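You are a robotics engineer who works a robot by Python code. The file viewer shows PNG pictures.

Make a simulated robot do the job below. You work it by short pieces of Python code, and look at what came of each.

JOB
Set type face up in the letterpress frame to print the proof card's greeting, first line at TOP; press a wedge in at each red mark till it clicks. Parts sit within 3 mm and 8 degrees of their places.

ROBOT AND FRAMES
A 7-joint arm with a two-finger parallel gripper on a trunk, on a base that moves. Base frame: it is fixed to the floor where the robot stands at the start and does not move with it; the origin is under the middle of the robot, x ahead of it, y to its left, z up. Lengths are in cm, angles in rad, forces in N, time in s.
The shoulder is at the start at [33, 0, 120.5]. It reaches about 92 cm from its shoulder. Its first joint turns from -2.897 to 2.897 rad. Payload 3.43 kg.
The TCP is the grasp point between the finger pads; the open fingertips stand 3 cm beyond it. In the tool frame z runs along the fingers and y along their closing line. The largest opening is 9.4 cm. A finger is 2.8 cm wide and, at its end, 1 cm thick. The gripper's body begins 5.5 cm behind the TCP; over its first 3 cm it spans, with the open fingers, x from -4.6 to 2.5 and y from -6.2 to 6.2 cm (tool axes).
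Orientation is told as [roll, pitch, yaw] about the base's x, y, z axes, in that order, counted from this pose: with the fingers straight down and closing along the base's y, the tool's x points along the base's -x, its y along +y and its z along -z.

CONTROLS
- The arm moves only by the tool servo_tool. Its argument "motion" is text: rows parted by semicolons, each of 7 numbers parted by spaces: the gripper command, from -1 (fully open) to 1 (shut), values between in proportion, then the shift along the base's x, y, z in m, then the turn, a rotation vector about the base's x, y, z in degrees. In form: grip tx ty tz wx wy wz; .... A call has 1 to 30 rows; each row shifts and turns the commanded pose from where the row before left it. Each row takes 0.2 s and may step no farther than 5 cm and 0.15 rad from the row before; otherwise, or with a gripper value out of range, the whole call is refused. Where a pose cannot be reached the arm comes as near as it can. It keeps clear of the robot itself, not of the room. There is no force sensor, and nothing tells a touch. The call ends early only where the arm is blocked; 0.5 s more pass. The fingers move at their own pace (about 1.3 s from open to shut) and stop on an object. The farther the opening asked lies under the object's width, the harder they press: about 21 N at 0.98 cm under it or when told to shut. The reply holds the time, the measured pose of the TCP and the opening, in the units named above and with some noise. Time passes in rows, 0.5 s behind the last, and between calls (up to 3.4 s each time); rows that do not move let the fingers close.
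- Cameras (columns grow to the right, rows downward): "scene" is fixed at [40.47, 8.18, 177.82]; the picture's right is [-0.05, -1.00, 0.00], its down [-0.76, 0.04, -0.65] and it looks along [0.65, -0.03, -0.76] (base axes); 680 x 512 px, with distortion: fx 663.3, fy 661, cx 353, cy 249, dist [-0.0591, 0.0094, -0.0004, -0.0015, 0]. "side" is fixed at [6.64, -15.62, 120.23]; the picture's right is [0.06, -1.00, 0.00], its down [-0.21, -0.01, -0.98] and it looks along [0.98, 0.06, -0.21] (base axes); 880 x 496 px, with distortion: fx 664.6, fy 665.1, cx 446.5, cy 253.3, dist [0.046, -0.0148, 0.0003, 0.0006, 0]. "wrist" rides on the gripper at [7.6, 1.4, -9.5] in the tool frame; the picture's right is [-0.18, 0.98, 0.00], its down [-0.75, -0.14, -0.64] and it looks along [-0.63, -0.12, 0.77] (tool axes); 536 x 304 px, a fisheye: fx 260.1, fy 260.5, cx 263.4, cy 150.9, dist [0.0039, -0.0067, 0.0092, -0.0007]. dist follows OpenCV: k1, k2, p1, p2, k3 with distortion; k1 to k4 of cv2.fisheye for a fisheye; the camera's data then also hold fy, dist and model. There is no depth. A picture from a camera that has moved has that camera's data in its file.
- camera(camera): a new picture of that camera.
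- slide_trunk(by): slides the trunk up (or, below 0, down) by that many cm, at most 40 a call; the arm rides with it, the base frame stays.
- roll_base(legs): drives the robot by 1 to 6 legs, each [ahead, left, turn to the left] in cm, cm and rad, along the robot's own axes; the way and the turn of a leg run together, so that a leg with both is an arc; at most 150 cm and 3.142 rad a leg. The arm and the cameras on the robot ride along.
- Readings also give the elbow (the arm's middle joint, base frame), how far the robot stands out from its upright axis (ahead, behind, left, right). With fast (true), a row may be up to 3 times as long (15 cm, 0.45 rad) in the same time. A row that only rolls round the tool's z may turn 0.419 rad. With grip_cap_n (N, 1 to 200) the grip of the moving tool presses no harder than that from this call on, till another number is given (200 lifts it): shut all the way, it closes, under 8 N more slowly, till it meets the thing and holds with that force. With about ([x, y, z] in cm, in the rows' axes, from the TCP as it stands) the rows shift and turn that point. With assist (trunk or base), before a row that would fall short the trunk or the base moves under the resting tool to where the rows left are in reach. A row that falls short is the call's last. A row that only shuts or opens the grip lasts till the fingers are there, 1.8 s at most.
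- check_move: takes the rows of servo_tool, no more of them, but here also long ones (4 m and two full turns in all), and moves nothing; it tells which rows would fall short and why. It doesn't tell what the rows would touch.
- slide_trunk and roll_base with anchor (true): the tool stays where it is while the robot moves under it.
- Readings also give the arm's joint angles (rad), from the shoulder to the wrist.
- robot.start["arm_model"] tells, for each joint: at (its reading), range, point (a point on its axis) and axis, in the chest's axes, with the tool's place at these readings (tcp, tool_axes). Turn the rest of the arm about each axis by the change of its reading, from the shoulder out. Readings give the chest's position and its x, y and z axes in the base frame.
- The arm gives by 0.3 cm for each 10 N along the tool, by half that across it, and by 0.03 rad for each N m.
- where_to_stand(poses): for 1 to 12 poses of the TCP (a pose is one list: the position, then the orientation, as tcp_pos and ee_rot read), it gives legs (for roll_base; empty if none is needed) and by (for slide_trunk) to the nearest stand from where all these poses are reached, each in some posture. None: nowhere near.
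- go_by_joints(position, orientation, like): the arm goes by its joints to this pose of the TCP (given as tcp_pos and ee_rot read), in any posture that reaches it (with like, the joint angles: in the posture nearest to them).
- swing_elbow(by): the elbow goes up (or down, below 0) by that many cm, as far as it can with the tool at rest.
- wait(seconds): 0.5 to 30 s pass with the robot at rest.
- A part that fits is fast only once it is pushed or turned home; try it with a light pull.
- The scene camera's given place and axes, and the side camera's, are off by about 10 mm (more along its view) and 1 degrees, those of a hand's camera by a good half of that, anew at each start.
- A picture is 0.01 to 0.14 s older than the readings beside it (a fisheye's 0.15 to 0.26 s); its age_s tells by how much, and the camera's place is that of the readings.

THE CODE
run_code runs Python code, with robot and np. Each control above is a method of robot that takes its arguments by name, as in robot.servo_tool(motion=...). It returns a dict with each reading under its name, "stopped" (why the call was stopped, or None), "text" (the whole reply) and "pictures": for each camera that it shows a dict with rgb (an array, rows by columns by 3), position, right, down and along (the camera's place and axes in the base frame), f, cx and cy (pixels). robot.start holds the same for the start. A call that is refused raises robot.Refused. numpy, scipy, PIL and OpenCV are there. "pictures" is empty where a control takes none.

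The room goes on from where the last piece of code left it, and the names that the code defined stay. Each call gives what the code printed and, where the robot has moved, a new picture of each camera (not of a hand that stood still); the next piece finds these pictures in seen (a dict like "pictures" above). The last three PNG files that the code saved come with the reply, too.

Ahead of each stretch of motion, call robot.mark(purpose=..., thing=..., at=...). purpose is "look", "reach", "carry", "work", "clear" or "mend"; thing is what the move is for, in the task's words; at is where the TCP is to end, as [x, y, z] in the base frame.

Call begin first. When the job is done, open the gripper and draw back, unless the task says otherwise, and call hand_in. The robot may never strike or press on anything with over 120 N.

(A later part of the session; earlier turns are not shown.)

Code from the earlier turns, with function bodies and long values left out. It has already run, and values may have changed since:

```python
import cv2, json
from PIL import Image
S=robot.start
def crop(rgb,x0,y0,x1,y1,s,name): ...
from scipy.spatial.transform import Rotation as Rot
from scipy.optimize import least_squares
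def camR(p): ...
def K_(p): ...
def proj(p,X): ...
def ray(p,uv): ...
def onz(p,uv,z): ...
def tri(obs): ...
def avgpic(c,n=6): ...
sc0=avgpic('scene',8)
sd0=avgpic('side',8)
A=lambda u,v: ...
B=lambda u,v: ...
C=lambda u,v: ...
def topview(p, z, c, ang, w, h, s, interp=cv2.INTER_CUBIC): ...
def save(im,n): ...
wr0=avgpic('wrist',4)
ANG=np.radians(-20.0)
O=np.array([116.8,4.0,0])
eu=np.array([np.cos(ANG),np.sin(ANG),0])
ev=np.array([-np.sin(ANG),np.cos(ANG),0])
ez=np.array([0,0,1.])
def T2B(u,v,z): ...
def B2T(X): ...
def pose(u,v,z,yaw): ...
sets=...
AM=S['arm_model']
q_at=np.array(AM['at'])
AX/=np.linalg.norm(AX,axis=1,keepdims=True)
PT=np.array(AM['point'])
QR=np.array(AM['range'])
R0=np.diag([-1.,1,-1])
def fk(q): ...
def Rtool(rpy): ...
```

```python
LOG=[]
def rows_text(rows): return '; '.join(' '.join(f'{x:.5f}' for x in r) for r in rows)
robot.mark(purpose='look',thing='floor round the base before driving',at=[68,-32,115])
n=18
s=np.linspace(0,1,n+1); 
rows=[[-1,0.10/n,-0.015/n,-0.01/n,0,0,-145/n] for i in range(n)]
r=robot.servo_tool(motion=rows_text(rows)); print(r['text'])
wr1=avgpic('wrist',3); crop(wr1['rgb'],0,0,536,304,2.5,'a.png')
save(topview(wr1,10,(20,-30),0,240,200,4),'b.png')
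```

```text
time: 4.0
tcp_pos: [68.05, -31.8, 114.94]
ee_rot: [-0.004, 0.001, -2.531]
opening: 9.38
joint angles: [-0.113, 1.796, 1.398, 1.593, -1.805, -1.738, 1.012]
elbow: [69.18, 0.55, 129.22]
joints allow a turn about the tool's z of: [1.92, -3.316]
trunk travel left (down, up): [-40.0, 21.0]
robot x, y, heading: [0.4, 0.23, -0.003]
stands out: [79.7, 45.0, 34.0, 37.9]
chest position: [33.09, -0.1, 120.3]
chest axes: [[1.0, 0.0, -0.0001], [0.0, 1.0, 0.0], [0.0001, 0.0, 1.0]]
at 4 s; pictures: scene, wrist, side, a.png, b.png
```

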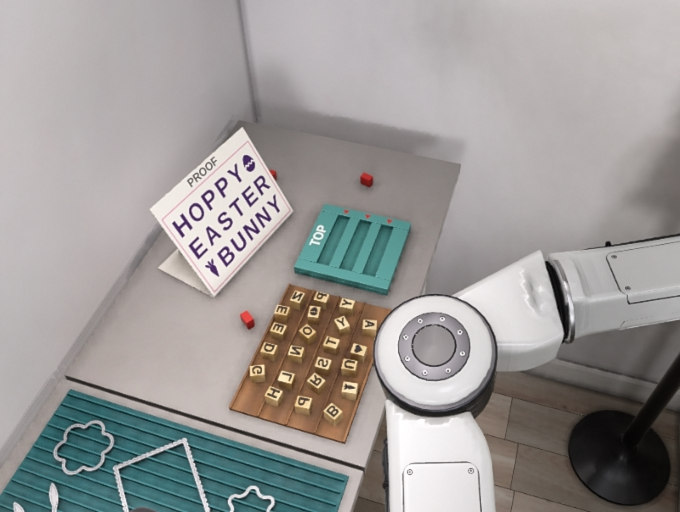

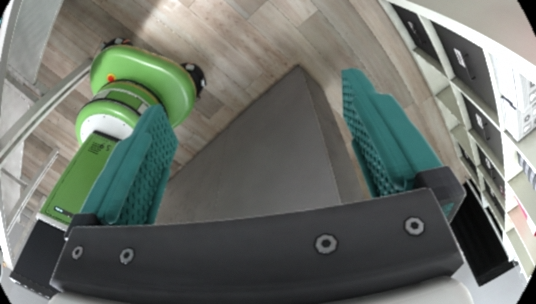

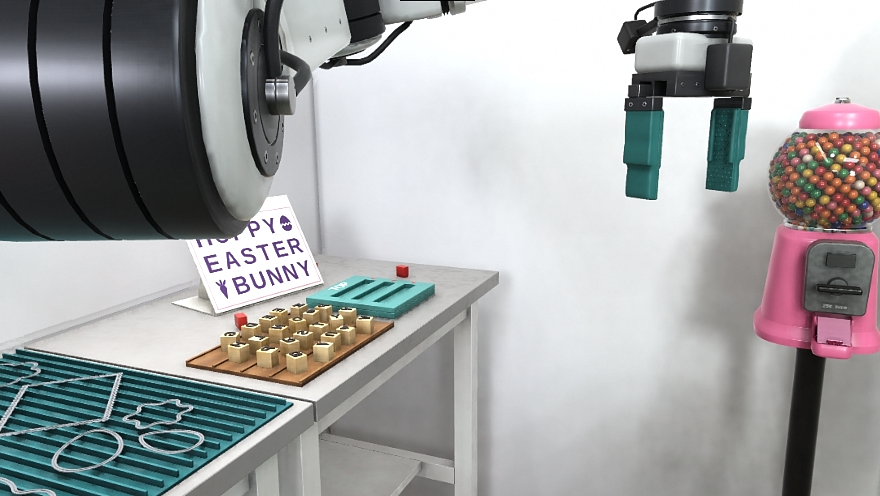

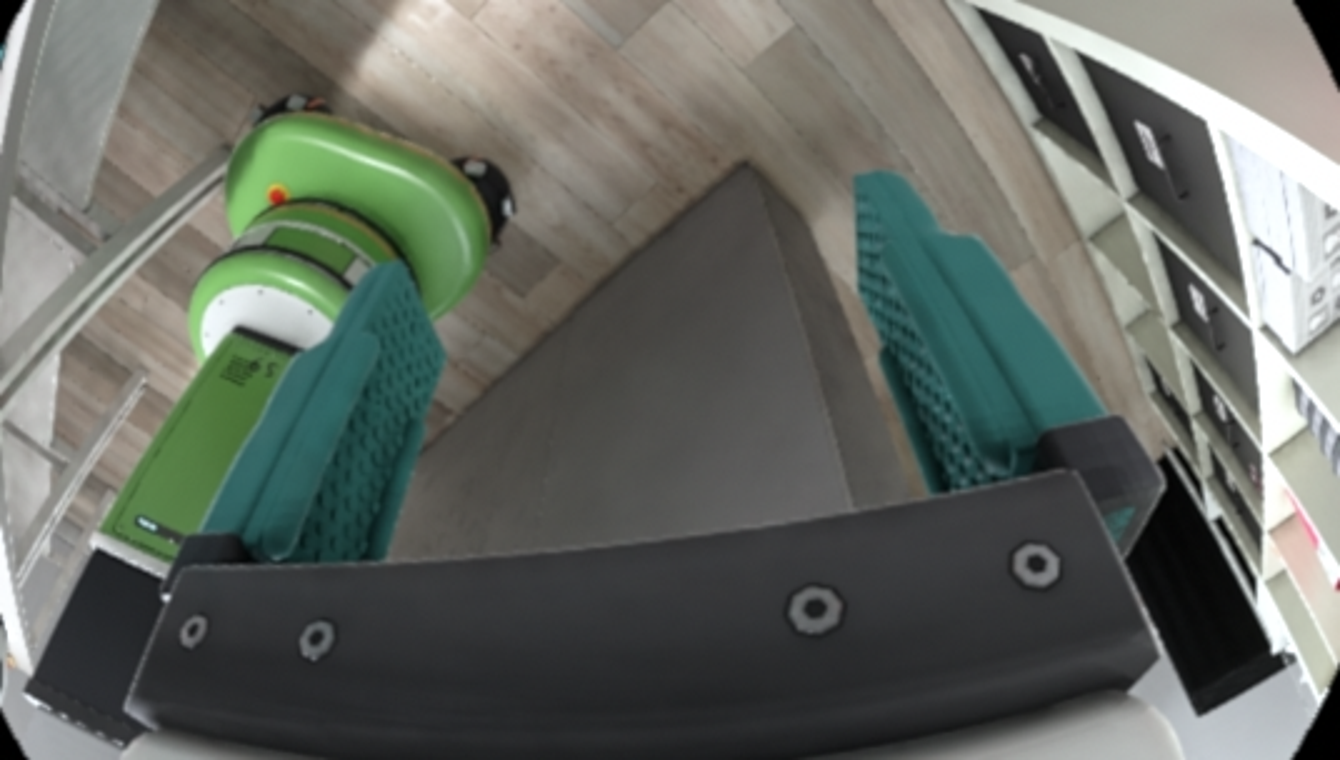

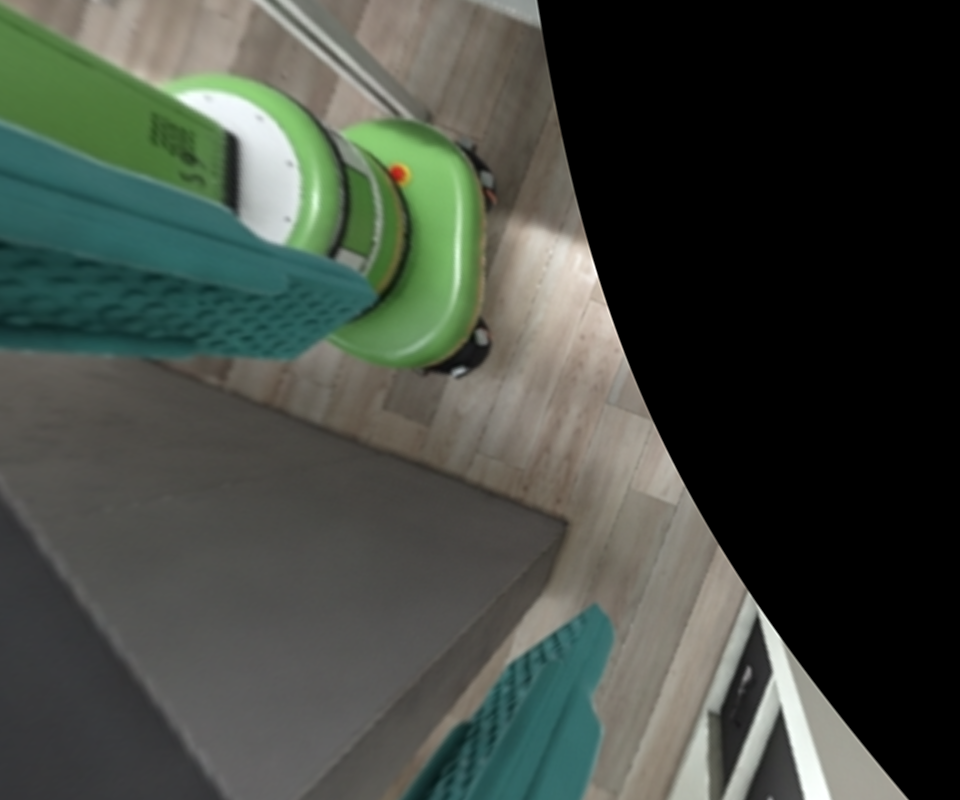

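```python
W=lambda pts:np.array(pts)/2.5-0.3
print('block floor',B2T(onz(wr1,W([(747,162),(600,285),(425,452),(800,215)]),0)))
print('block up',B2T(onz(wr1,W([(852,508),(800,340)]),88)))
print('wheel',onz(wr1,W([(470,160),(512,205),(497,240),(295,97),(262,112)]),7))
print('body',onz(wr1,W([(370,130),(480,230),(440,315),(228,180)]),16))
print('teal leg',B2T(onz(wr1,W([(235,155),(140,378)]),0)),onz(wr1,W([(235,155)]),0))
print('shelf',B2T(onz(wr1,W([(950,5),(1030,140),(1130,330)]),0)))
save(topview(wr1,0,T2B(-60,-60,0)[:2],ANG,240,200,4),'b.png')
```

```text
block floor [[ -50.07  -90.31    0.  ]
 [ -93.03  -88.8    -0.  ]
 [-171.38  -88.19    0.  ]
 [ -49.9  -107.17    0.  ]]
block up [[-48.81 -89.9   88.  ]
 [-40.59 -70.93  88.  ]]
wheel [[ 20.09 -12.42   7.  ]
 [ 13.86 -23.34   7.  ]
 [  5.   -22.79   7.  ]
 [ 21.28  27.14   7.  ]
 [ 15.9   34.45   7.  ]]
body [[ 23.57   6.3   16.  ]
 [ 11.18 -19.51  16.  ]
 [-11.47 -16.62  16.  ]
 [  3.36  36.08  16.  ]]
teal leg [[-123.62   -2.21    0.  ]
 [-220.63    2.05    0.  ]] [[-0.12 44.21  0.  ]]
shelf [[   2.63  -92.07    0.  ]
 [   1.13 -127.73    0.  ]
 [   2.53 -199.7     0.  ]]
at 4 s; pictures: b.png
```

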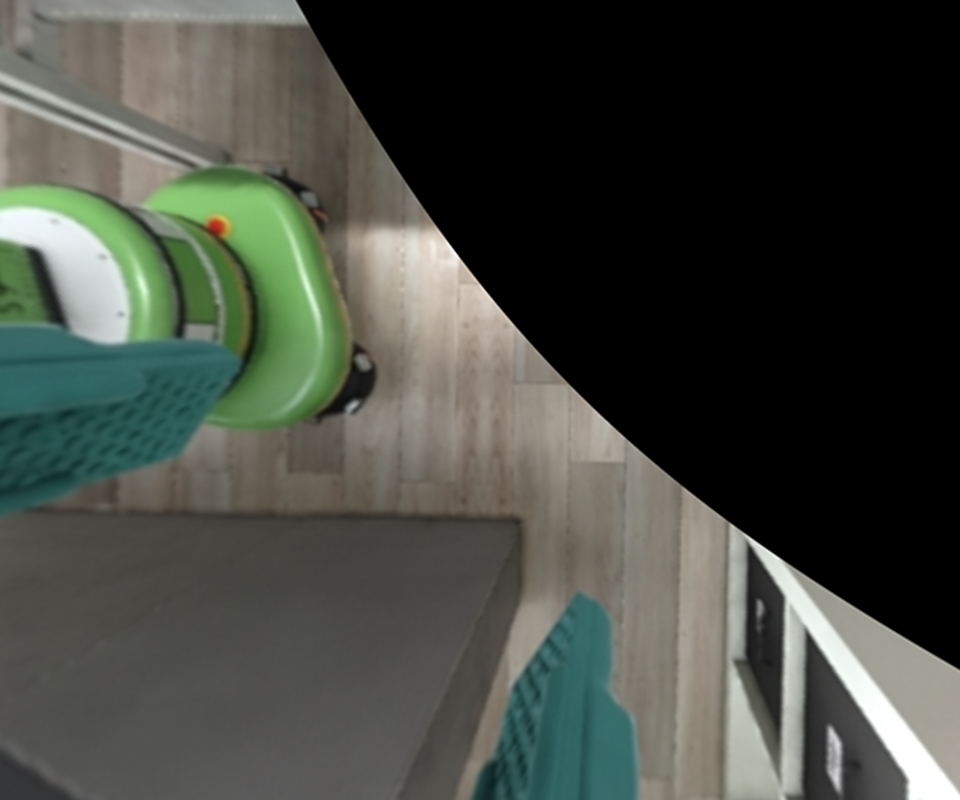

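```python
def ik(p,Rt,q0,q3=None):
    def f(q):
        t,R,_=fk(q); e=[*(t-p),*(20*Rot.from_matrix(R@Rt.T).as_rotvec())]
        e+=list(0.01*(q-q0))
        if q3 is not None: e.append(10*(q[2]-q3))
        return np.array(e)
    lo=QR[:,0].copy();hi=QR[:,1].copy(); lo[6]=-7;hi[6]=7
    s=least_squares(f,np.clip(q0,lo+1e-3,hi-1e-3),bounds=(lo,hi),max_nfev=60); return s.x,np.linalg.norm(s.fun[:6])
def test(u0,v0,hd,zs,tg,q3s=(1.6,2.0,2.4)):
    h=np.radians(hd); Rz=Rot.from_euler('z',-h).as_matrix()
    for nm,(u,v,z,psi) in tg.items():
        p=Rz@np.array([u-u0,v-v0,0])-[33,0,0]+[0,0,z-zs]; out=[]
        for q3 in q3s:
            q,e=ik(p,Rtool([0,0,np.radians(psi)-h]),np.array([np.arctan2(-p[1],p[0])-.7,1.5,q3,1.5,-1.5,-1.4,np.radians(20-psi)]),q3)
            out.append(str(np.round(q,1))+(' ok' if e<.1 and abs(q[2]-q3)<.05 else ' X'))
        print(nm.ljust(6),*out)
tg={'B':(-31,-6,92,150),'U':(-23,-6,92,185),'A':(-15,-6.5,92,190),'H':(-31,3,92,0),'egg':(-14,2,92,0),'hov':(-25,-6,104,0),'fr':(-5,-4,93,0),'fr2':(6,4,93,0),'w1':(16.3,2.7,92,0),'w2':(12.3,20.4,92,45),'w2h':(12.3,20.4,100,45)}
for zs in (120.5,130.5):
    print('zs',zs); test(-58,-45,26,zs,tg)
```

```text
zs 120.5
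B      [-2.5  1.   1.6  2.4 -1.2 -1.9 -2.1] ok [-2.2  1.8  2.   2.4 -1.4 -1.1 -2.3] ok [-1.9  2.2  2.4  2.4 -1.5 -0.6 -2.4] X
U      [-2.1  1.1  1.6  2.4 -1.2 -1.9 -3. ] ok [-1.9  1.8  2.   2.4 -1.4 -1.1 -3.2] ok [-1.6  2.2  2.4  2.4 -1.5 -0.6 -3.3] X
A      [-1.8  1.1  1.6  2.3 -1.2 -1.9 -3.4] ok [-1.6  1.8  2.   2.3 -1.5 -1.1 -3.6] ok [-1.3  2.2  2.4  2.3 -1.6 -0.6 -3.6] X
H      [-2.3  1.2  1.6  2.1 -1.3 -1.7  0.6] ok [-2.1  1.8  2.   2.1 -1.6 -1.1  0.5] ok [-1.9  2.2  2.4  2.1 -1.8 -0.6  0.6] ok
egg    [-1.8  1.3  1.6  2.1 -1.3 -1.7  0.1] ok [-1.6  1.8  2.   2.1 -1.6 -1.1  0.1] ok [-1.4  2.1  2.4  2.1 -1.9 -0.6  0.2] ok
hov    [-2.2  1.9  1.6  2.4 -1.8 -1.3  0.2] ok [-2.1  2.2  1.8  2.4 -1.9 -1.   0.3] X [-2.1  2.2  1.9  2.4 -1.9 -1.   0.4] X
fr     [-1.5  1.3  1.6  2.1 -1.3 -1.7 -0.2] ok [-1.3  1.9  2.   2.1 -1.6 -1.1 -0.2] ok [-1.1  2.2  2.4  2.1 -1.9 -0.6 -0.1] X
fr2    [-1.2  1.4  1.6  1.6 -1.4 -1.5  0. ] ok [-1.1  1.8  2.   1.6 -1.8 -1.1  0. ] ok [-0.9  2.   2.4  1.6 -2.2 -0.8  0.2] ok
w1     [-0.9  1.4  1.6  1.3 -1.4 -1.5  0. ] ok [-0.8  1.7  2.   1.3 -1.8 -1.2  0. ] ok [-0.7  1.9  2.4  1.4 -2.2 -0.9  0.2] ok
w2     [-0.9  1.5  1.6  0.7 -1.5 -1.5 -0.2] ok [-0.9  1.6  2.   0.8 -1.9 -1.3 -0.2] ok [-0.8  1.7  2.4  0.8 -2.3 -1.1 -0.1] ok
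w2h    [-0.9  1.6  1.6  0.8 -1.6 -1.6 -0.2] ok [-0.9  1.7  2.   0.8 -2.  -1.4 -0.2] ok [-0.8  1.9  2.4  0.9 -2.4 -1.2 -0.1] ok
zs 130.5
B      [-2.7  0.7  1.8  2.3 -0.8 -2.  -1.7] X [-2.5  1.2  2.   2.3 -1.  -1.5 -2.1] ok [-1.9  1.8  2.4  2.3 -1.1 -0.8 -2.6] ok
U      [-2.4  0.7  1.8  2.3 -0.8 -2.  -2.6] X [-2.1  1.2  2.   2.3 -1.  -1.5 -3. ] ok [-1.6  1.8  2.4  2.3 -1.2 -0.8 -3.5] ok
A      [-2.1  0.7  1.7  2.3 -0.8 -2.  -2.9] X [-1.7  1.3  2.   2.2 -1.1 -1.4 -3.4] ok [-1.3  1.8  2.4  2.2 -1.2 -0.8 -3.8] ok
H      [-2.4  0.8  1.6  2.1 -0.8 -1.9  0.9] ok [-2.2  1.4  2.   2.  -1.2 -1.3  0.5] ok [-1.9  1.8  2.4  2.  -1.5 -0.7  0.4] ok
egg    [-1.9  0.9  1.6  2.  -0.9 -1.8  0.4] ok [-1.7  1.5  2.   2.  -1.3 -1.2  0.1] ok [-1.4  1.8  2.4  2.  -1.5 -0.7 -0. ] ok
hov    [-2.2  1.2  1.6  2.4 -1.3 -1.8  0.2] ok [-2.   1.9  2.   2.4 -1.5 -1.   0.1] ok [-1.8  2.2  2.3  2.4 -1.6 -0.7  0. ] X
fr     [-1.6  0.9  1.6  2.  -0.9 -1.8  0.1] ok [-1.4  1.5  2.   2.  -1.3 -1.2 -0.2] ok [-1.1  1.9  2.4  2.  -1.5 -0.7 -0.3] ok
fr2    [-1.2  1.2  1.6  1.5 -1.2 -1.5  0.1] ok [-1.1  1.5  2.   1.5 -1.5 -1.1  0. ] ok [-0.9  1.8  2.4  1.5 -1.9 -0.8  0.1] ok
w1     [-0.9  1.2  1.6  1.2 -1.3 -1.4  0.1] ok [-0.8  1.5  2.   1.2 -1.7 -1.1  0.1] ok [-0.7  1.7  2.4  1.2 -2.1 -0.9  0.1] ok
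w2     [-0.8  1.3  1.6  0.6 -1.4 -1.3 -0.1] ok [-0.8  1.4  2.   0.6 -1.9 -1.2 -0.1] ok [-0.7  1.5  2.4  0.6 -2.3 -1.1 -0.1] ok
w2h    [-0.9  1.4  1.6  0.7 -1.5 -1.4 -0.2] ok [-0.9  1.6  2.   0.7 -1.9 -1.3 -0.2] ok [-0.8  1.7  2.4  0.8 -2.3 -1.1 -0.1] ok
at 4 s; pictures: none, as the robot has not moved
```

```python
def state(r):
    return np.array(r['tcp_pos'],float), Rtool(r['ee_rot'])
def gcmd(w): return float(np.clip(1-2*w/9.4,-1,1))
def path_rows(p0,R_0,wps,g0,vmax=4.0,wmax=0.13,ease=True):
    # wps: list of (pos, yaw-turn rotvec cumulative (rad, 3-vector), grip); polyline, eased at both ends
    P=[np.array(p0,float)]+[np.array(w[0],float) for w in wps]; Wv=[np.zeros(3)]+[np.array(w[1],float) for w in wps]; G=[g0]+[w[2] for w in wps]
    L=[max(np.linalg.norm(P[i+1]-P[i])/vmax,np.linalg.norm(Wv[i+1]-Wv[i])/wmax,1e-6) for i in range(len(wps))]
    c=np.r_[0,np.cumsum(L)]; T=c[-1]
    n=int(np.ceil(T))+(2 if ease and T>1 else 0); n=max(n,1)
    w=np.ones(n)
    if ease and n>=3: w[0]=w[-1]=0.4
    if ease and n>=6: w[1]=w[-2]=0.8
    s=np.r_[0,np.cumsum(w)]/w.sum()*T
    f=lambda A:np.array([np.interp(s,c,np.array(A)[:,k]) for k in range(3)]).T
    pp=f(P);ww=f(Wv);gg=np.interp(s,c,G); rows=[]
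    for i in range(n):
        d=(Rot.from_rotvec(ww[i+1])*Rot.from_rotvec(ww[i]).inv()).as_rotvec()
        rows.append([gg[i+1],*((pp[i+1]-pp[i])/100),*np.degrees(d)])
    return rows
def run_rows(rows,**kw):
    global last
    for i in range(0,len(rows),30):
        last=robot.servo_tool(motion=rows_text(rows[i:i+30]),**kw)
        if last['stopped']: print('STOPPED',last['stopped'],last['text']); break
    return last
robot.mark(purpose='reach',thing='type in the tray',at=[89.9,14.9,111])
r=robot.slide_trunk(by=7); print(r['text'])
p0,Rc=state(r)
rows=path_rows(p0,Rc,[(T2B(-29,1,111),[0,0,ANG-r['ee_rot'][2]],-1)],-1)
print(len(rows),robot.check_move(motion=rows_text(rows))['text'])
r=run_rows(rows); print(r['text'])
for i in range(5):
    q=robot.camera(camera='wrist'); print({k:v for k,v in q.items() if k not in('pictures','text')},q['pictures']['wrist']['position'],q['pictures']['wrist']['along'])
```

```text
time: 5.5
tcp_pos: [68.13, -31.85, 121.89]
ee_rot: [-0.004, -0.002, -2.528]
opening: 9.38
joint angles: [-0.115, 1.799, 1.4, 1.593, -1.808, -1.735, 1.009]
elbow: [69.37, 0.6, 136.25]
trunk travel left (down, up): [-47.0, 14.0]
robot x, y, heading: [0.4, 0.23, -0.003]
stands out: [79.7, 45.0, 34.0, 37.9]
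chest position: [32.94, 0.09, 127.3]
chest axes: [[1.0, 0.0, -0.0002], [0.0, 1.0, 0.0], [0.0002, 0.0, 1.0]]
19 every row is in reach
time: 10.2
tcp_pos: [89.66, 14.91, 111.13]
ee_rot: [0.001, 0.0, -0.355]
opening: 9.38
joint angles: [-0.873, 1.443, 1.241, 1.192, -1.323, -1.826, 0.091]
elbow: [59.53, 25.89, 124.25]
joints allow a turn about the tool's z of: [0.175, -3.142]
trunk travel left (down, up): [-47.0, 14.0]
robot x, y, heading: [0.4, 0.23, -0.003]
stands out: [95.9, 45.0, 34.0, 34.4]
chest position: [33.02, 0.0, 127.75]
chest axes: [[1.0, 0.0, -0.0002], [0.0, 1.0, -0.0001], [0.0002, 0.0001, 1.0]]
{'stopped': None, 'taken': ''} [ 82.85  18.94 120.73] [ 0.55 -0.33 -0.77]
{'stopped': None, 'taken': ''} [ 82.85  18.94 120.73] [ 0.55 -0.33 -0.77]
{'stopped': None, 'taken': ''} [ 82.85  18.94 120.73] [ 0.55 -0.33 -0.77]
{'stopped': None, 'taken': ''} [ 82.85  18.94 120.73] [ 0.55 -0.33 -0.77]
{'stopped': None, 'taken': ''} [ 82.85  18.94 120.73] [ 0.55 -0.33 -0.77]
at 10 s; pictures: scene, wrist, side
```

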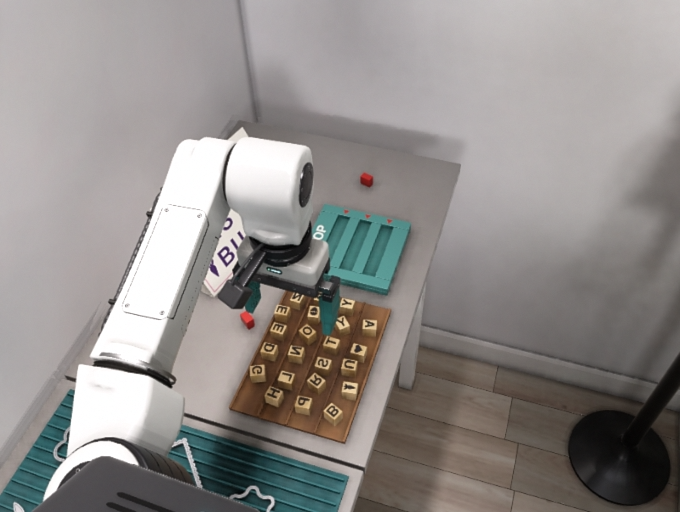

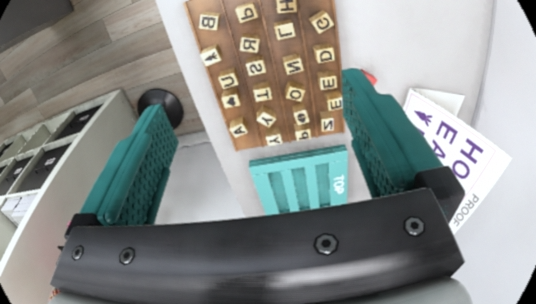

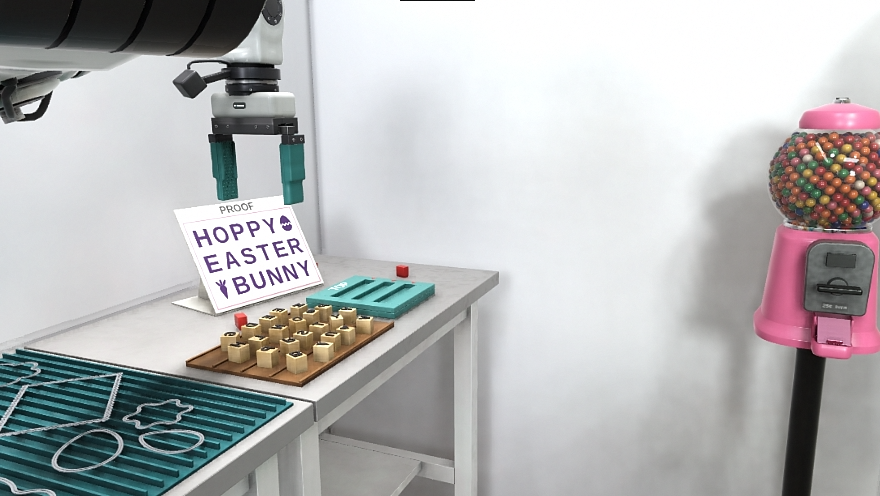

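```python
PIC={}
def snap(name,n=6):
    p=avgpic('wrist',n); p['tcp'],p['Rt']=state(last); p['open']=last['opening']; p['q']=last['joint angles']; p['rob']=last['robot x, y, heading']; PIC[name]=p; return p
p=snap('s0',8); sc1=avgpic('scene',6); sd1=avgpic('side',6)
crop(p['rgb'],170,0,400,225,5,'a.png')
goal=T2B(-59.5,-46,0)[:2]; rb=np.array(last['robot x, y, heading']); dth=np.radians(5)-rb[2]
d=Rot.from_euler('z',-(rb[2]+dth/2)).apply([*(goal-rb[:2]),0])[:2]; print(goal,d,dth)
robot.mark(purpose='reach',thing='type in the tray (drive to the table)',at=[89.7,14.9,111])
last=robot.roll_base(legs=[[float(d[0]),float(d[1]),float(dth)]],anchor=True); print(last['text'])
```

```text
[ 45.16 -18.88] [ 43.91 -20.97] 0.09026646259971648
time: 20.4
tcp_pos: [88.98, 14.63, 111.06]
ee_rot: [-0.002, -0.001, -0.359]
opening: 9.38
joint angles: [-2.098, 1.267, 1.23, 2.176, -1.501, -2.019, 0.436]
elbow: [58.81, 15.2, 117.29]
trunk travel left (down, up): [-47.0, 14.0]
robot x, y, heading: [44.08, -18.82, 0.083]
stands out: [55.6, 45.0, 42.0, 32.5]
chest position: [76.82, -16.23, 127.64]
chest axes: [[0.9964, 0.0853, -0.0001], [-0.0853, 0.9964, -0.0002], [0.0001, 0.0002, 1.0]]
at 20 s; pictures: scene, wrist, side, a.png
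```

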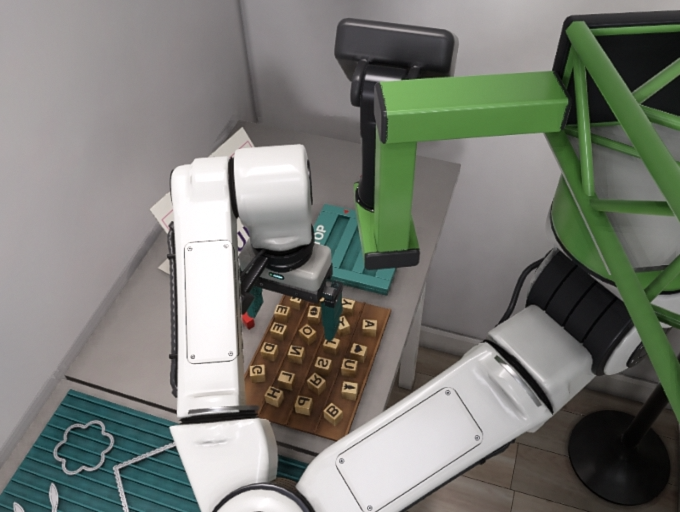

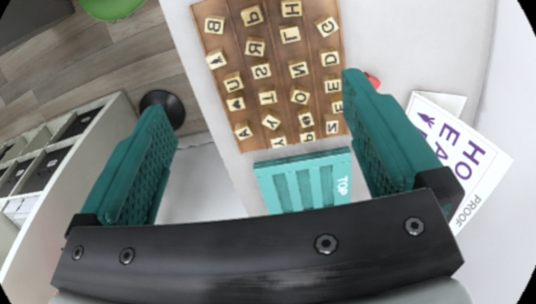

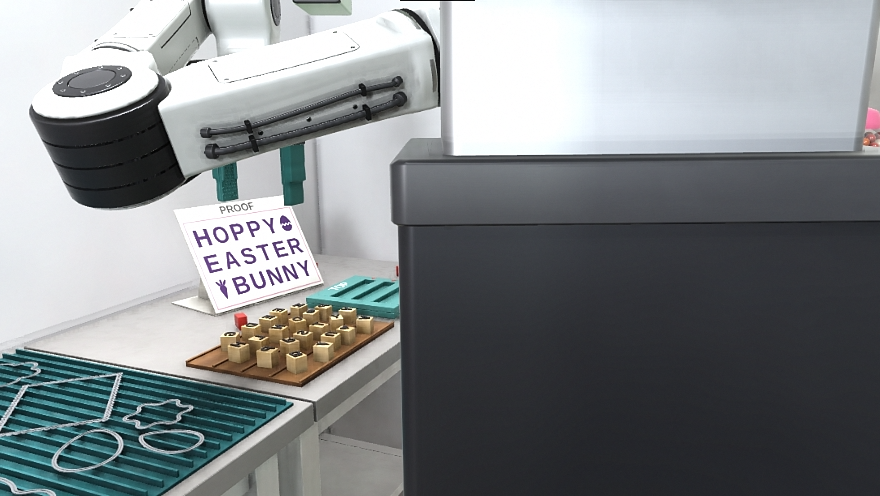

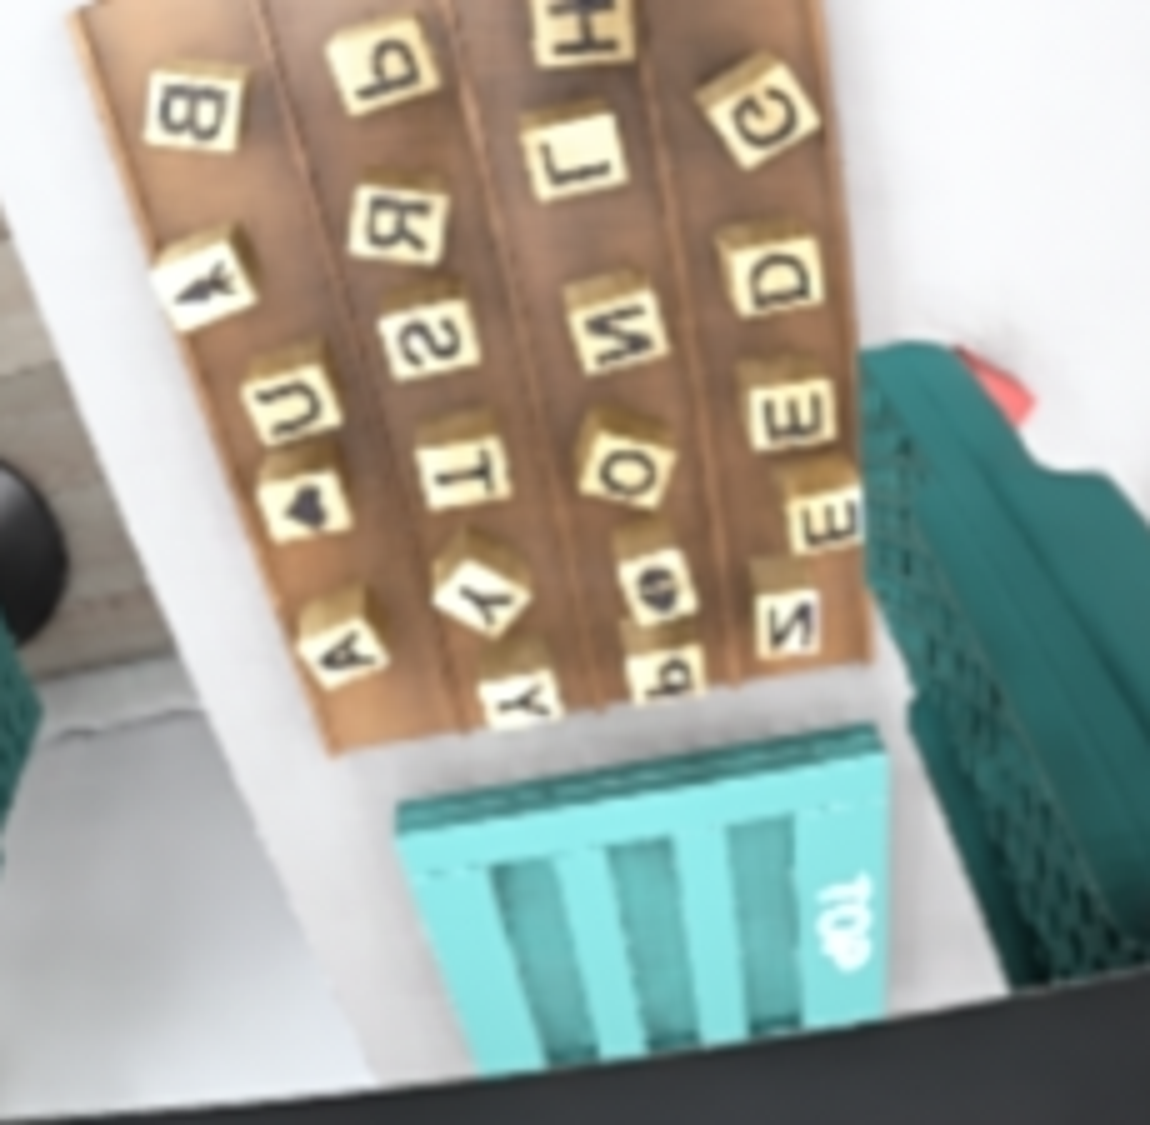

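```python
p=snap('s1',8); sc2=avgpic('scene',6); sd2=avgpic('side',6)
for k in('s0','s1'):
    p=PIC[k]; print(k,'cam in tool',p['Rt'].T@(p['position']-p['tcp']),'\n',np.round(camR(p)@p['Rt'],4).tolist())
def zoom(rgb,x0,y0,x1,y1,s,pts=None,lines=None,grid=10,gamma=1.0):
    im=cv2.resize(rgb[y0:y1,x0:x1],None,fx=s,fy=s,interpolation=cv2.INTER_CUBIC)
    if gamma!=1: im=(255*(im/255.)**gamma).astype(np.uint8)
    im=np.ascontiguousarray(im)
    f=lambda q:(int(round(((q[0]-x0+.5)*s-.5)*16)),int(round(((q[1]-y0+.5)*s-.5)*16)))
    if grid:
        for x in range(-(-x0//grid)*grid,x1,grid):
            X=int((x-x0+.5)*s); cv2.line(im,(X,0),(X,8),(255,255,0),1); cv2.putText(im,str(x),(X-12,20),0,.4,(255,0,255),1)
        for y in range(-(-y0//grid)*grid,y1,grid):
            Y=int((y-y0+.5)*s); cv2.line(im,(0,Y),(8,Y),(255,255,0),1); cv2.putText(im,str(y),(10,Y+4),0,.4,(255,0,255),1)
    for q in (pts if pts is not None else []): cv2.circle(im,f(q),40,(255,0,0),1,cv2.LINE_AA,4)
    for L in (lines or []):
        for a,b in zip(L[:-1],L[1:]): cv2.line(im,f(a),f(b),(255,0,0),1,cv2.LINE_AA,4)
    return im
p=PIC['s1']
tips=np.array([[x,y,3] for y in(-4.69,4.69,-5.69,5.69) for x in(1.4,-1.4)])
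uv=proj(p,p['tcp']+tips@p['Rt'].T); print(uv)
a=zoom(p['rgb'],90,85,200,195,7,uv,gamma=.7);b=zoom(p['rgb'],320,55,430,165,7,uv,gamma=.7)
save(np.hstack([a,b]),'a.png')
save(np.hstack([zoom(sd0['rgb'],610,60,820,210,4,gamma=.7),zoom(sd1['rgb'],180,60,330,210,4,gamma=.7)]),'b.png')
```

```text
s0 cam in tool [ 7.79  1.42 -9.6 ] 
 [[-0.1853, 0.9827, 0.0012], [-0.7541, -0.1414, -0.6414], [-0.6301, -0.1197, 0.7673]]
s1 cam in tool [ 7.74  1.44 -9.64] 
 [[-0.1847, 0.9827, 0.0001], [-0.7541, -0.1416, -0.6413], [-0.6303, -0.1186, 0.7673]]
[[179.65 108.42]
 [195.3  145.44]
 [343.91  80.93]
 [344.58 122.99]
 [164.78 111.69]
 [181.34 147.73]
 [361.15  78.97]
 [360.23 120.85]]
at 20 s; pictures: a.png, b.png
```

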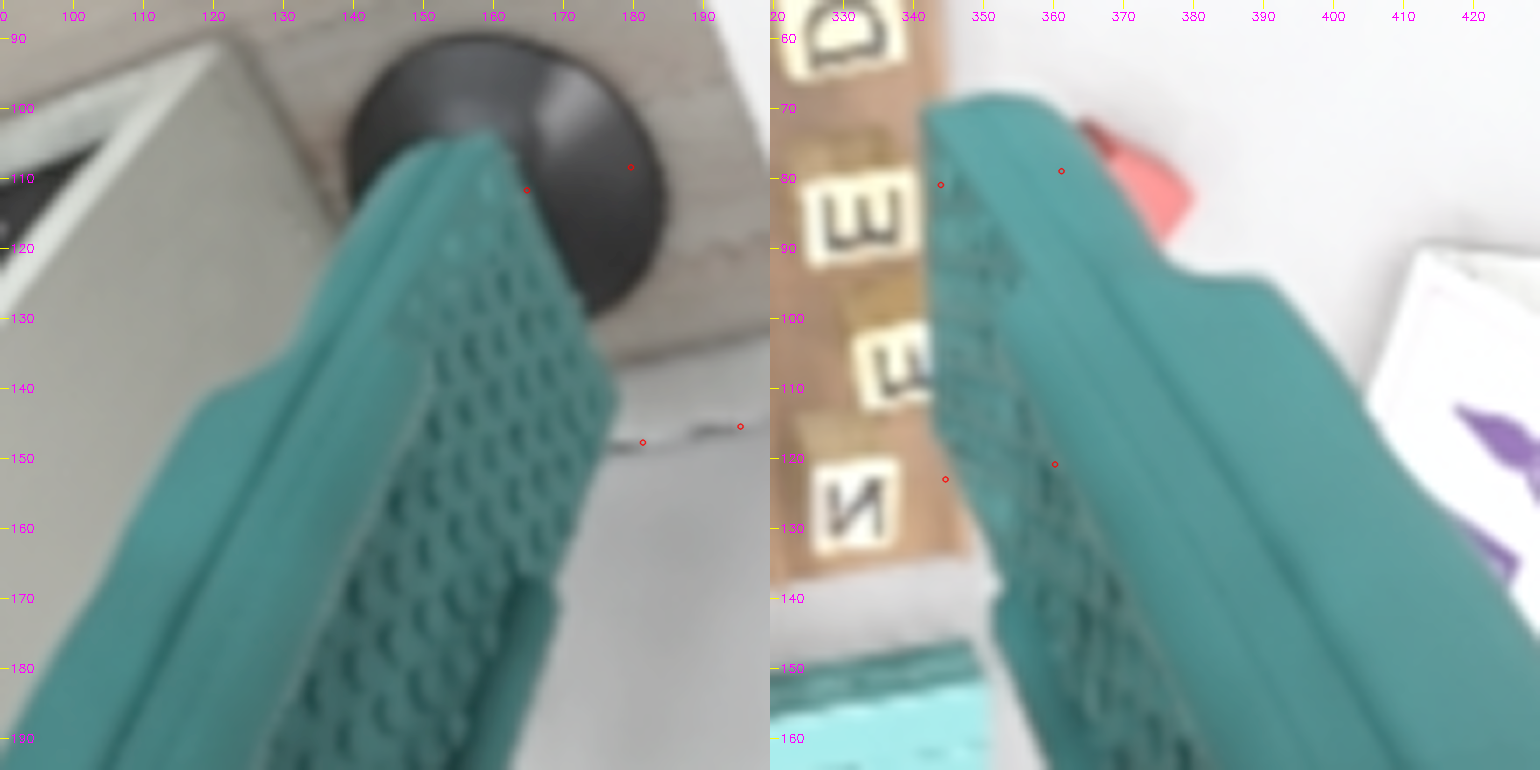

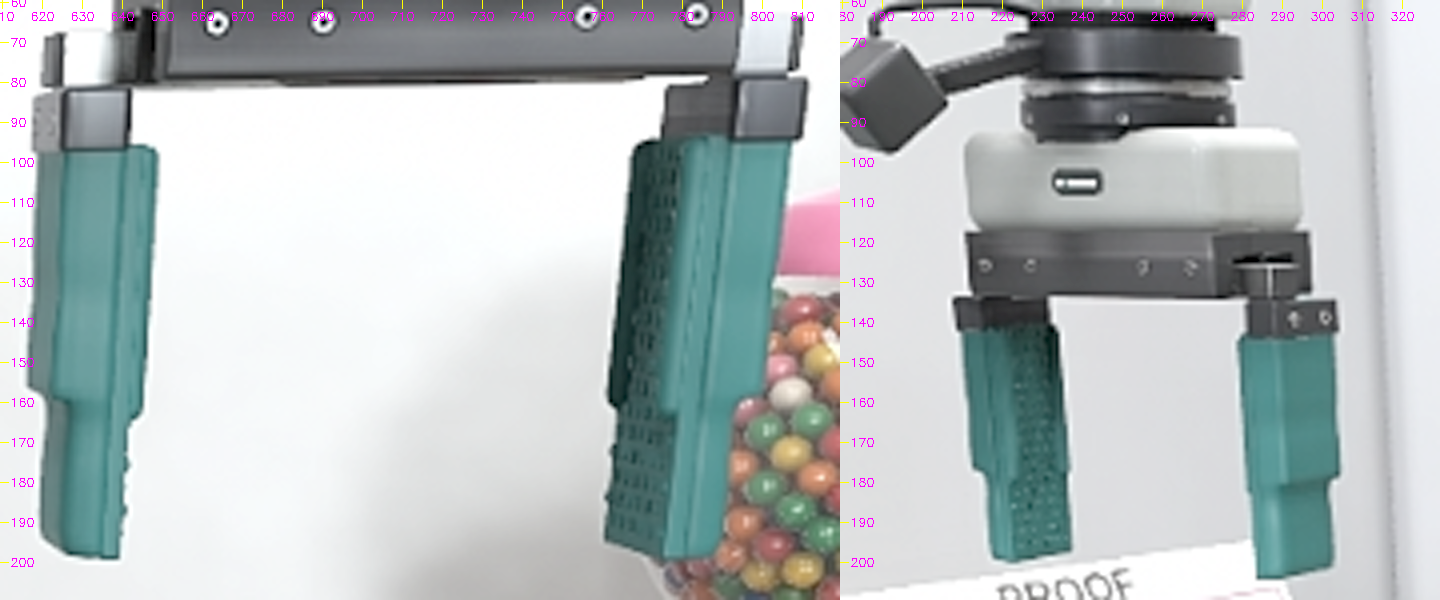

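```python
robot.mark(purpose='reach',thing='egg type',at=[float(x) for x in T2B(-15,2,99)])
last=robot.swing_elbow(by=14); print(last['text'])
p=snap('s2',4)
def move(wps,g0=None,vmax=4.0,wmax=0.13,ease=True,check=False,extra=0,**kw):
    # wps: list of (pos, absolute yaw (unwrapped, base), opening); starts from the commanded pose CMD
    global CMD,last
    W_=[(np.array(w[0],float),[0,0,w[1]-CMD['yaw']],gcmd(w[2])) for w in wps]
    rows=path_rows(CMD['p'],None,W_,CMD['g'] if g0 is None else g0,vmax,wmax,ease)
    rows+= [[rows[-1][0],0,0,0,0,0,0]]*extra
    if check:
        t=robot.check_move(motion=rows_text(rows[:30]))['text']
        if 'every row is in reach' not in t: print(t); raise Exception('not in reach')
    run_rows(rows,**kw)
    CMD=dict(p=np.array(wps[-1][0],float),yaw=wps[-1][1],g=gcmd(wps[-1][2]))
    return last
def rep():
    print('t',last['time'],'tcp',last['tcp_pos'],'err',np.array(last['tcp_pos'])-CMD['p'],'rot',last['ee_rot'],'yawerr %.3f'%((last['ee_rot'][2]-CMD['yaw']+np.pi)%(2*np.pi)-np.pi),'open',last['opening'],'q',last['joint angles'],'elbow',last['elbow'],'chest',last['chest position'],last['stopped'])
CMD=dict(p=np.array(last['tcp_pos']),yaw=last['ee_rot'][2],g=-1)
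move([(T2B(-23,1.5,103),ANG,6.0)],check=True); rep(); p=snap('s3',6)
crop(p['rgb'],100,0,436,230,4,'a.png')
```

```text
time: 21.9
tcp_pos: [88.98, 14.62, 111.08]
ee_rot: [-0.002, -0.001, -0.36]
opening: 9.38
joint angles: [-2.182, 1.676, 1.517, 2.178, -1.689, -1.557, 0.449]
elbow: [56.02, 14.29, 131.84]
trunk travel left (down, up): [-47.0, 14.0]
robot x, y, heading: [44.08, -18.81, 0.083]
stands out: [55.6, 45.0, 41.9, 32.5]
chest position: [76.8, -16.24, 127.69]
chest axes: [[0.9964, 0.0853, 0.0], [-0.0853, 0.9964, -0.0001], [0.0, 0.0001, 1.0]]
t 23.3 tcp [95.58, 13.36, 102.81] err [-0.12  0.08 -0.19] rot [-0.004, 0.002, -0.354] yawerr -0.005 open 5.98 q [-1.955, 1.552, 1.689, 2.112, -1.496, -1.484, 0.279] elbow [63.54, 18.6, 126.76] chest [76.74, -16.18, 127.8] None
at 23 s; pictures: scene, wrist, side, a.png
```

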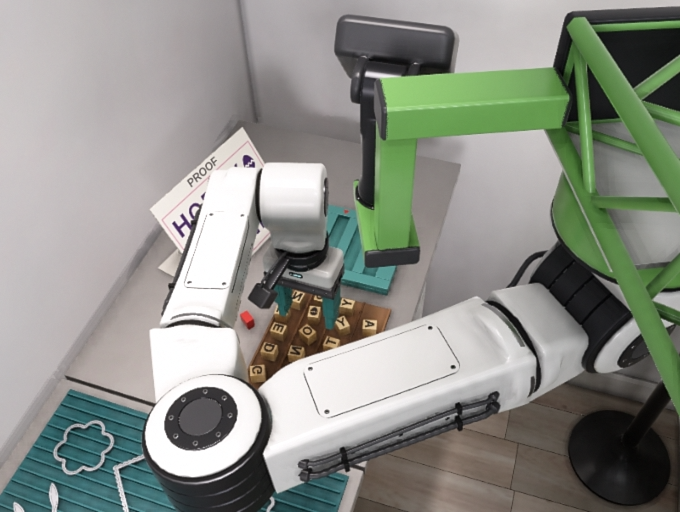

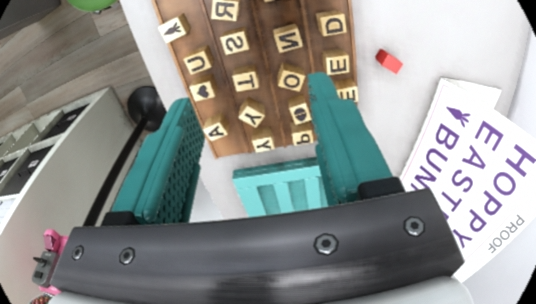

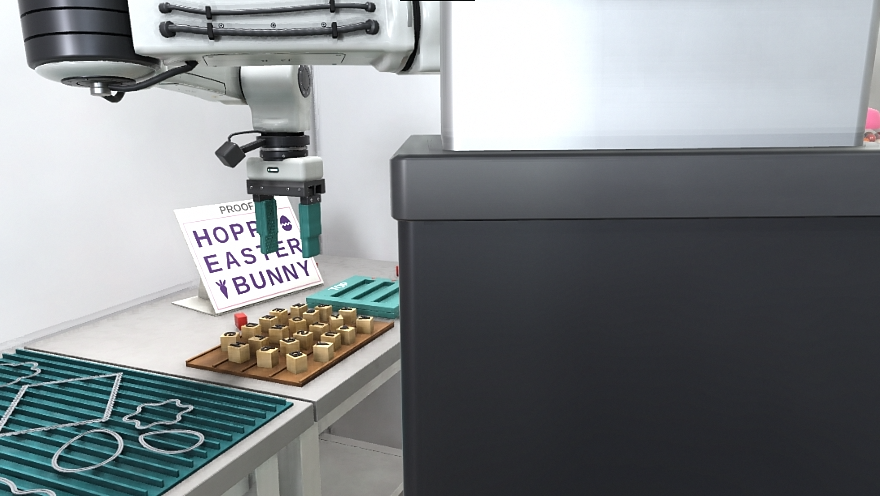

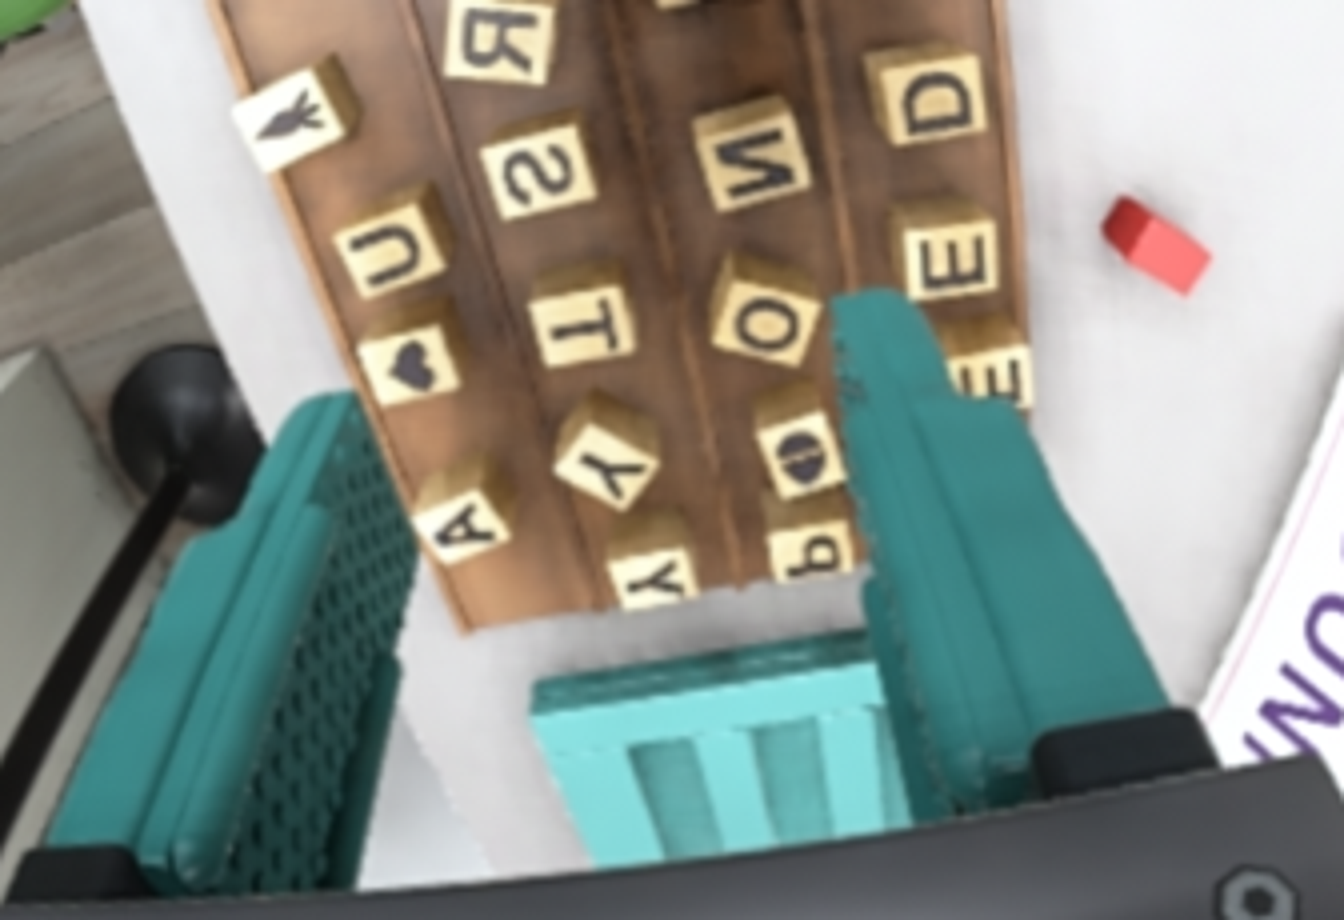

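```python
from scipy.ndimage import map_coordinates, gaussian_filter
for k,p in PIC.items(): print(k,p['Rt'].T@(p['position']-p['tcp']),np.round(Rot.from_matrix((camR(p)@p['Rt'])).as_rotvec(),4).tolist())
M_p=np.mean([p['Rt'].T@(p['position']-p['tcp']) for p in PIC.values()],0)
M_R=Rot.from_matrix([camR(p)@p['Rt'] for p in PIC.values()]).mean().as_matrix()   # cam rows in tool axes
def toolpose(p):
    Rt2=Rot.from_matrix(camR(p).T@M_R).as_matrix(); t2=p['position']-Rt2@M_p
    R=Rot.from_matrix([Rt2,p['Rt']]).mean().as_matrix(); return (t2+p['tcp'])/2,R
CAL=np.zeros(6)
def cam(p,cal=None,d=None):
    cal=CAL if cal is None else cal
    if 'tp' not in p: p['tp']=toolpose(p)
    t,R=p['tp']
    if d is not None: t=t+d[:3]; R=Rot.from_rotvec(d[3:]).as_matrix()@R
    Rc=Rot.from_rotvec(cal[3:]).as_matrix()@M_R@R.T
    q=dict(p); q['position']=t+R@(M_p+cal[:3]); q['right'],q['down'],q['along']=Rc; return q
# first guesses from the rectified scene picture (pixels of that view), yaw in deg of the letter's up axis off +v
g={'G':(372,298,20),'D':(454,304,0),'E1':(532,305,0),'E2':(602,291,3),'N2':(668,322,90),'H':(315,373,-3),'L':(375,391,0),'N1':(470,386,7),'O':(549,396,-30),'egg':(625,393,100),'P2':(688,394,0),
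'P1':(312,467,5),'R':(390,479,-22),'S':(453,480,0),'T':(531,482,0),'Y2':(612,490,45),'Y1':(688,484,0),'B':(311,558,150),'car':(396,583,10),'U':(471,558,185),'heart':(531,571,0),'A':(630,577,195)}
a0=np.radians(-19.5); PC={}
for k,(x,y,a) in g.items():
    X=np.array([105,8.])+(x-700)/20*np.array([np.cos(a0),np.sin(a0)])+(440-y)/20*np.array([-np.sin(a0),np.cos(a0)]); PC[k]=np.array([*X,a0+np.radians(a)])
def rectc(x,y,a,w,d,z):
    c,s=np.cos(a),np.sin(a); L=np.array([[-w/2,-d/2],[w/2,-d/2],[w/2,d/2],[-w/2,d/2]])
    return np.c_[x+L[:,0]*c-L[:,1]*s,y+L[:,0]*s+L[:,1]*c,np.full(4,z)]
ims=[]
for k in('s0','s2','s3'):
    q=cam(PIC[k]); ims.append(zoom(q['rgb'],150,0,380,220,3,None,[proj(q,rectc(*v,1.8,2.05,90.4)[[0,1,2,3,0]]) for v in PC.values()],grid=20))
save(np.hstack(ims),'a.png')
```

```text
s0 [ 7.79  1.42 -9.6 ] [0.5038, 0.6096, -1.6772]
s1 [ 7.74  1.44 -9.64] [0.5047, 0.6087, -1.677]
s2 [ 7.74  1.43 -9.64] [0.5049, 0.6082, -1.6763]
s3 [ 7.62  1.41 -9.72] [0.5038, 0.6071, -1.6772]
at 23 s; pictures: none, as the robot has not moved
```

```python
save(np.hstack([i[:, :] for i in ims])[:, :],'ov1.png')
```

```text
at 23 s; pictures: none, as the robot has not moved
```

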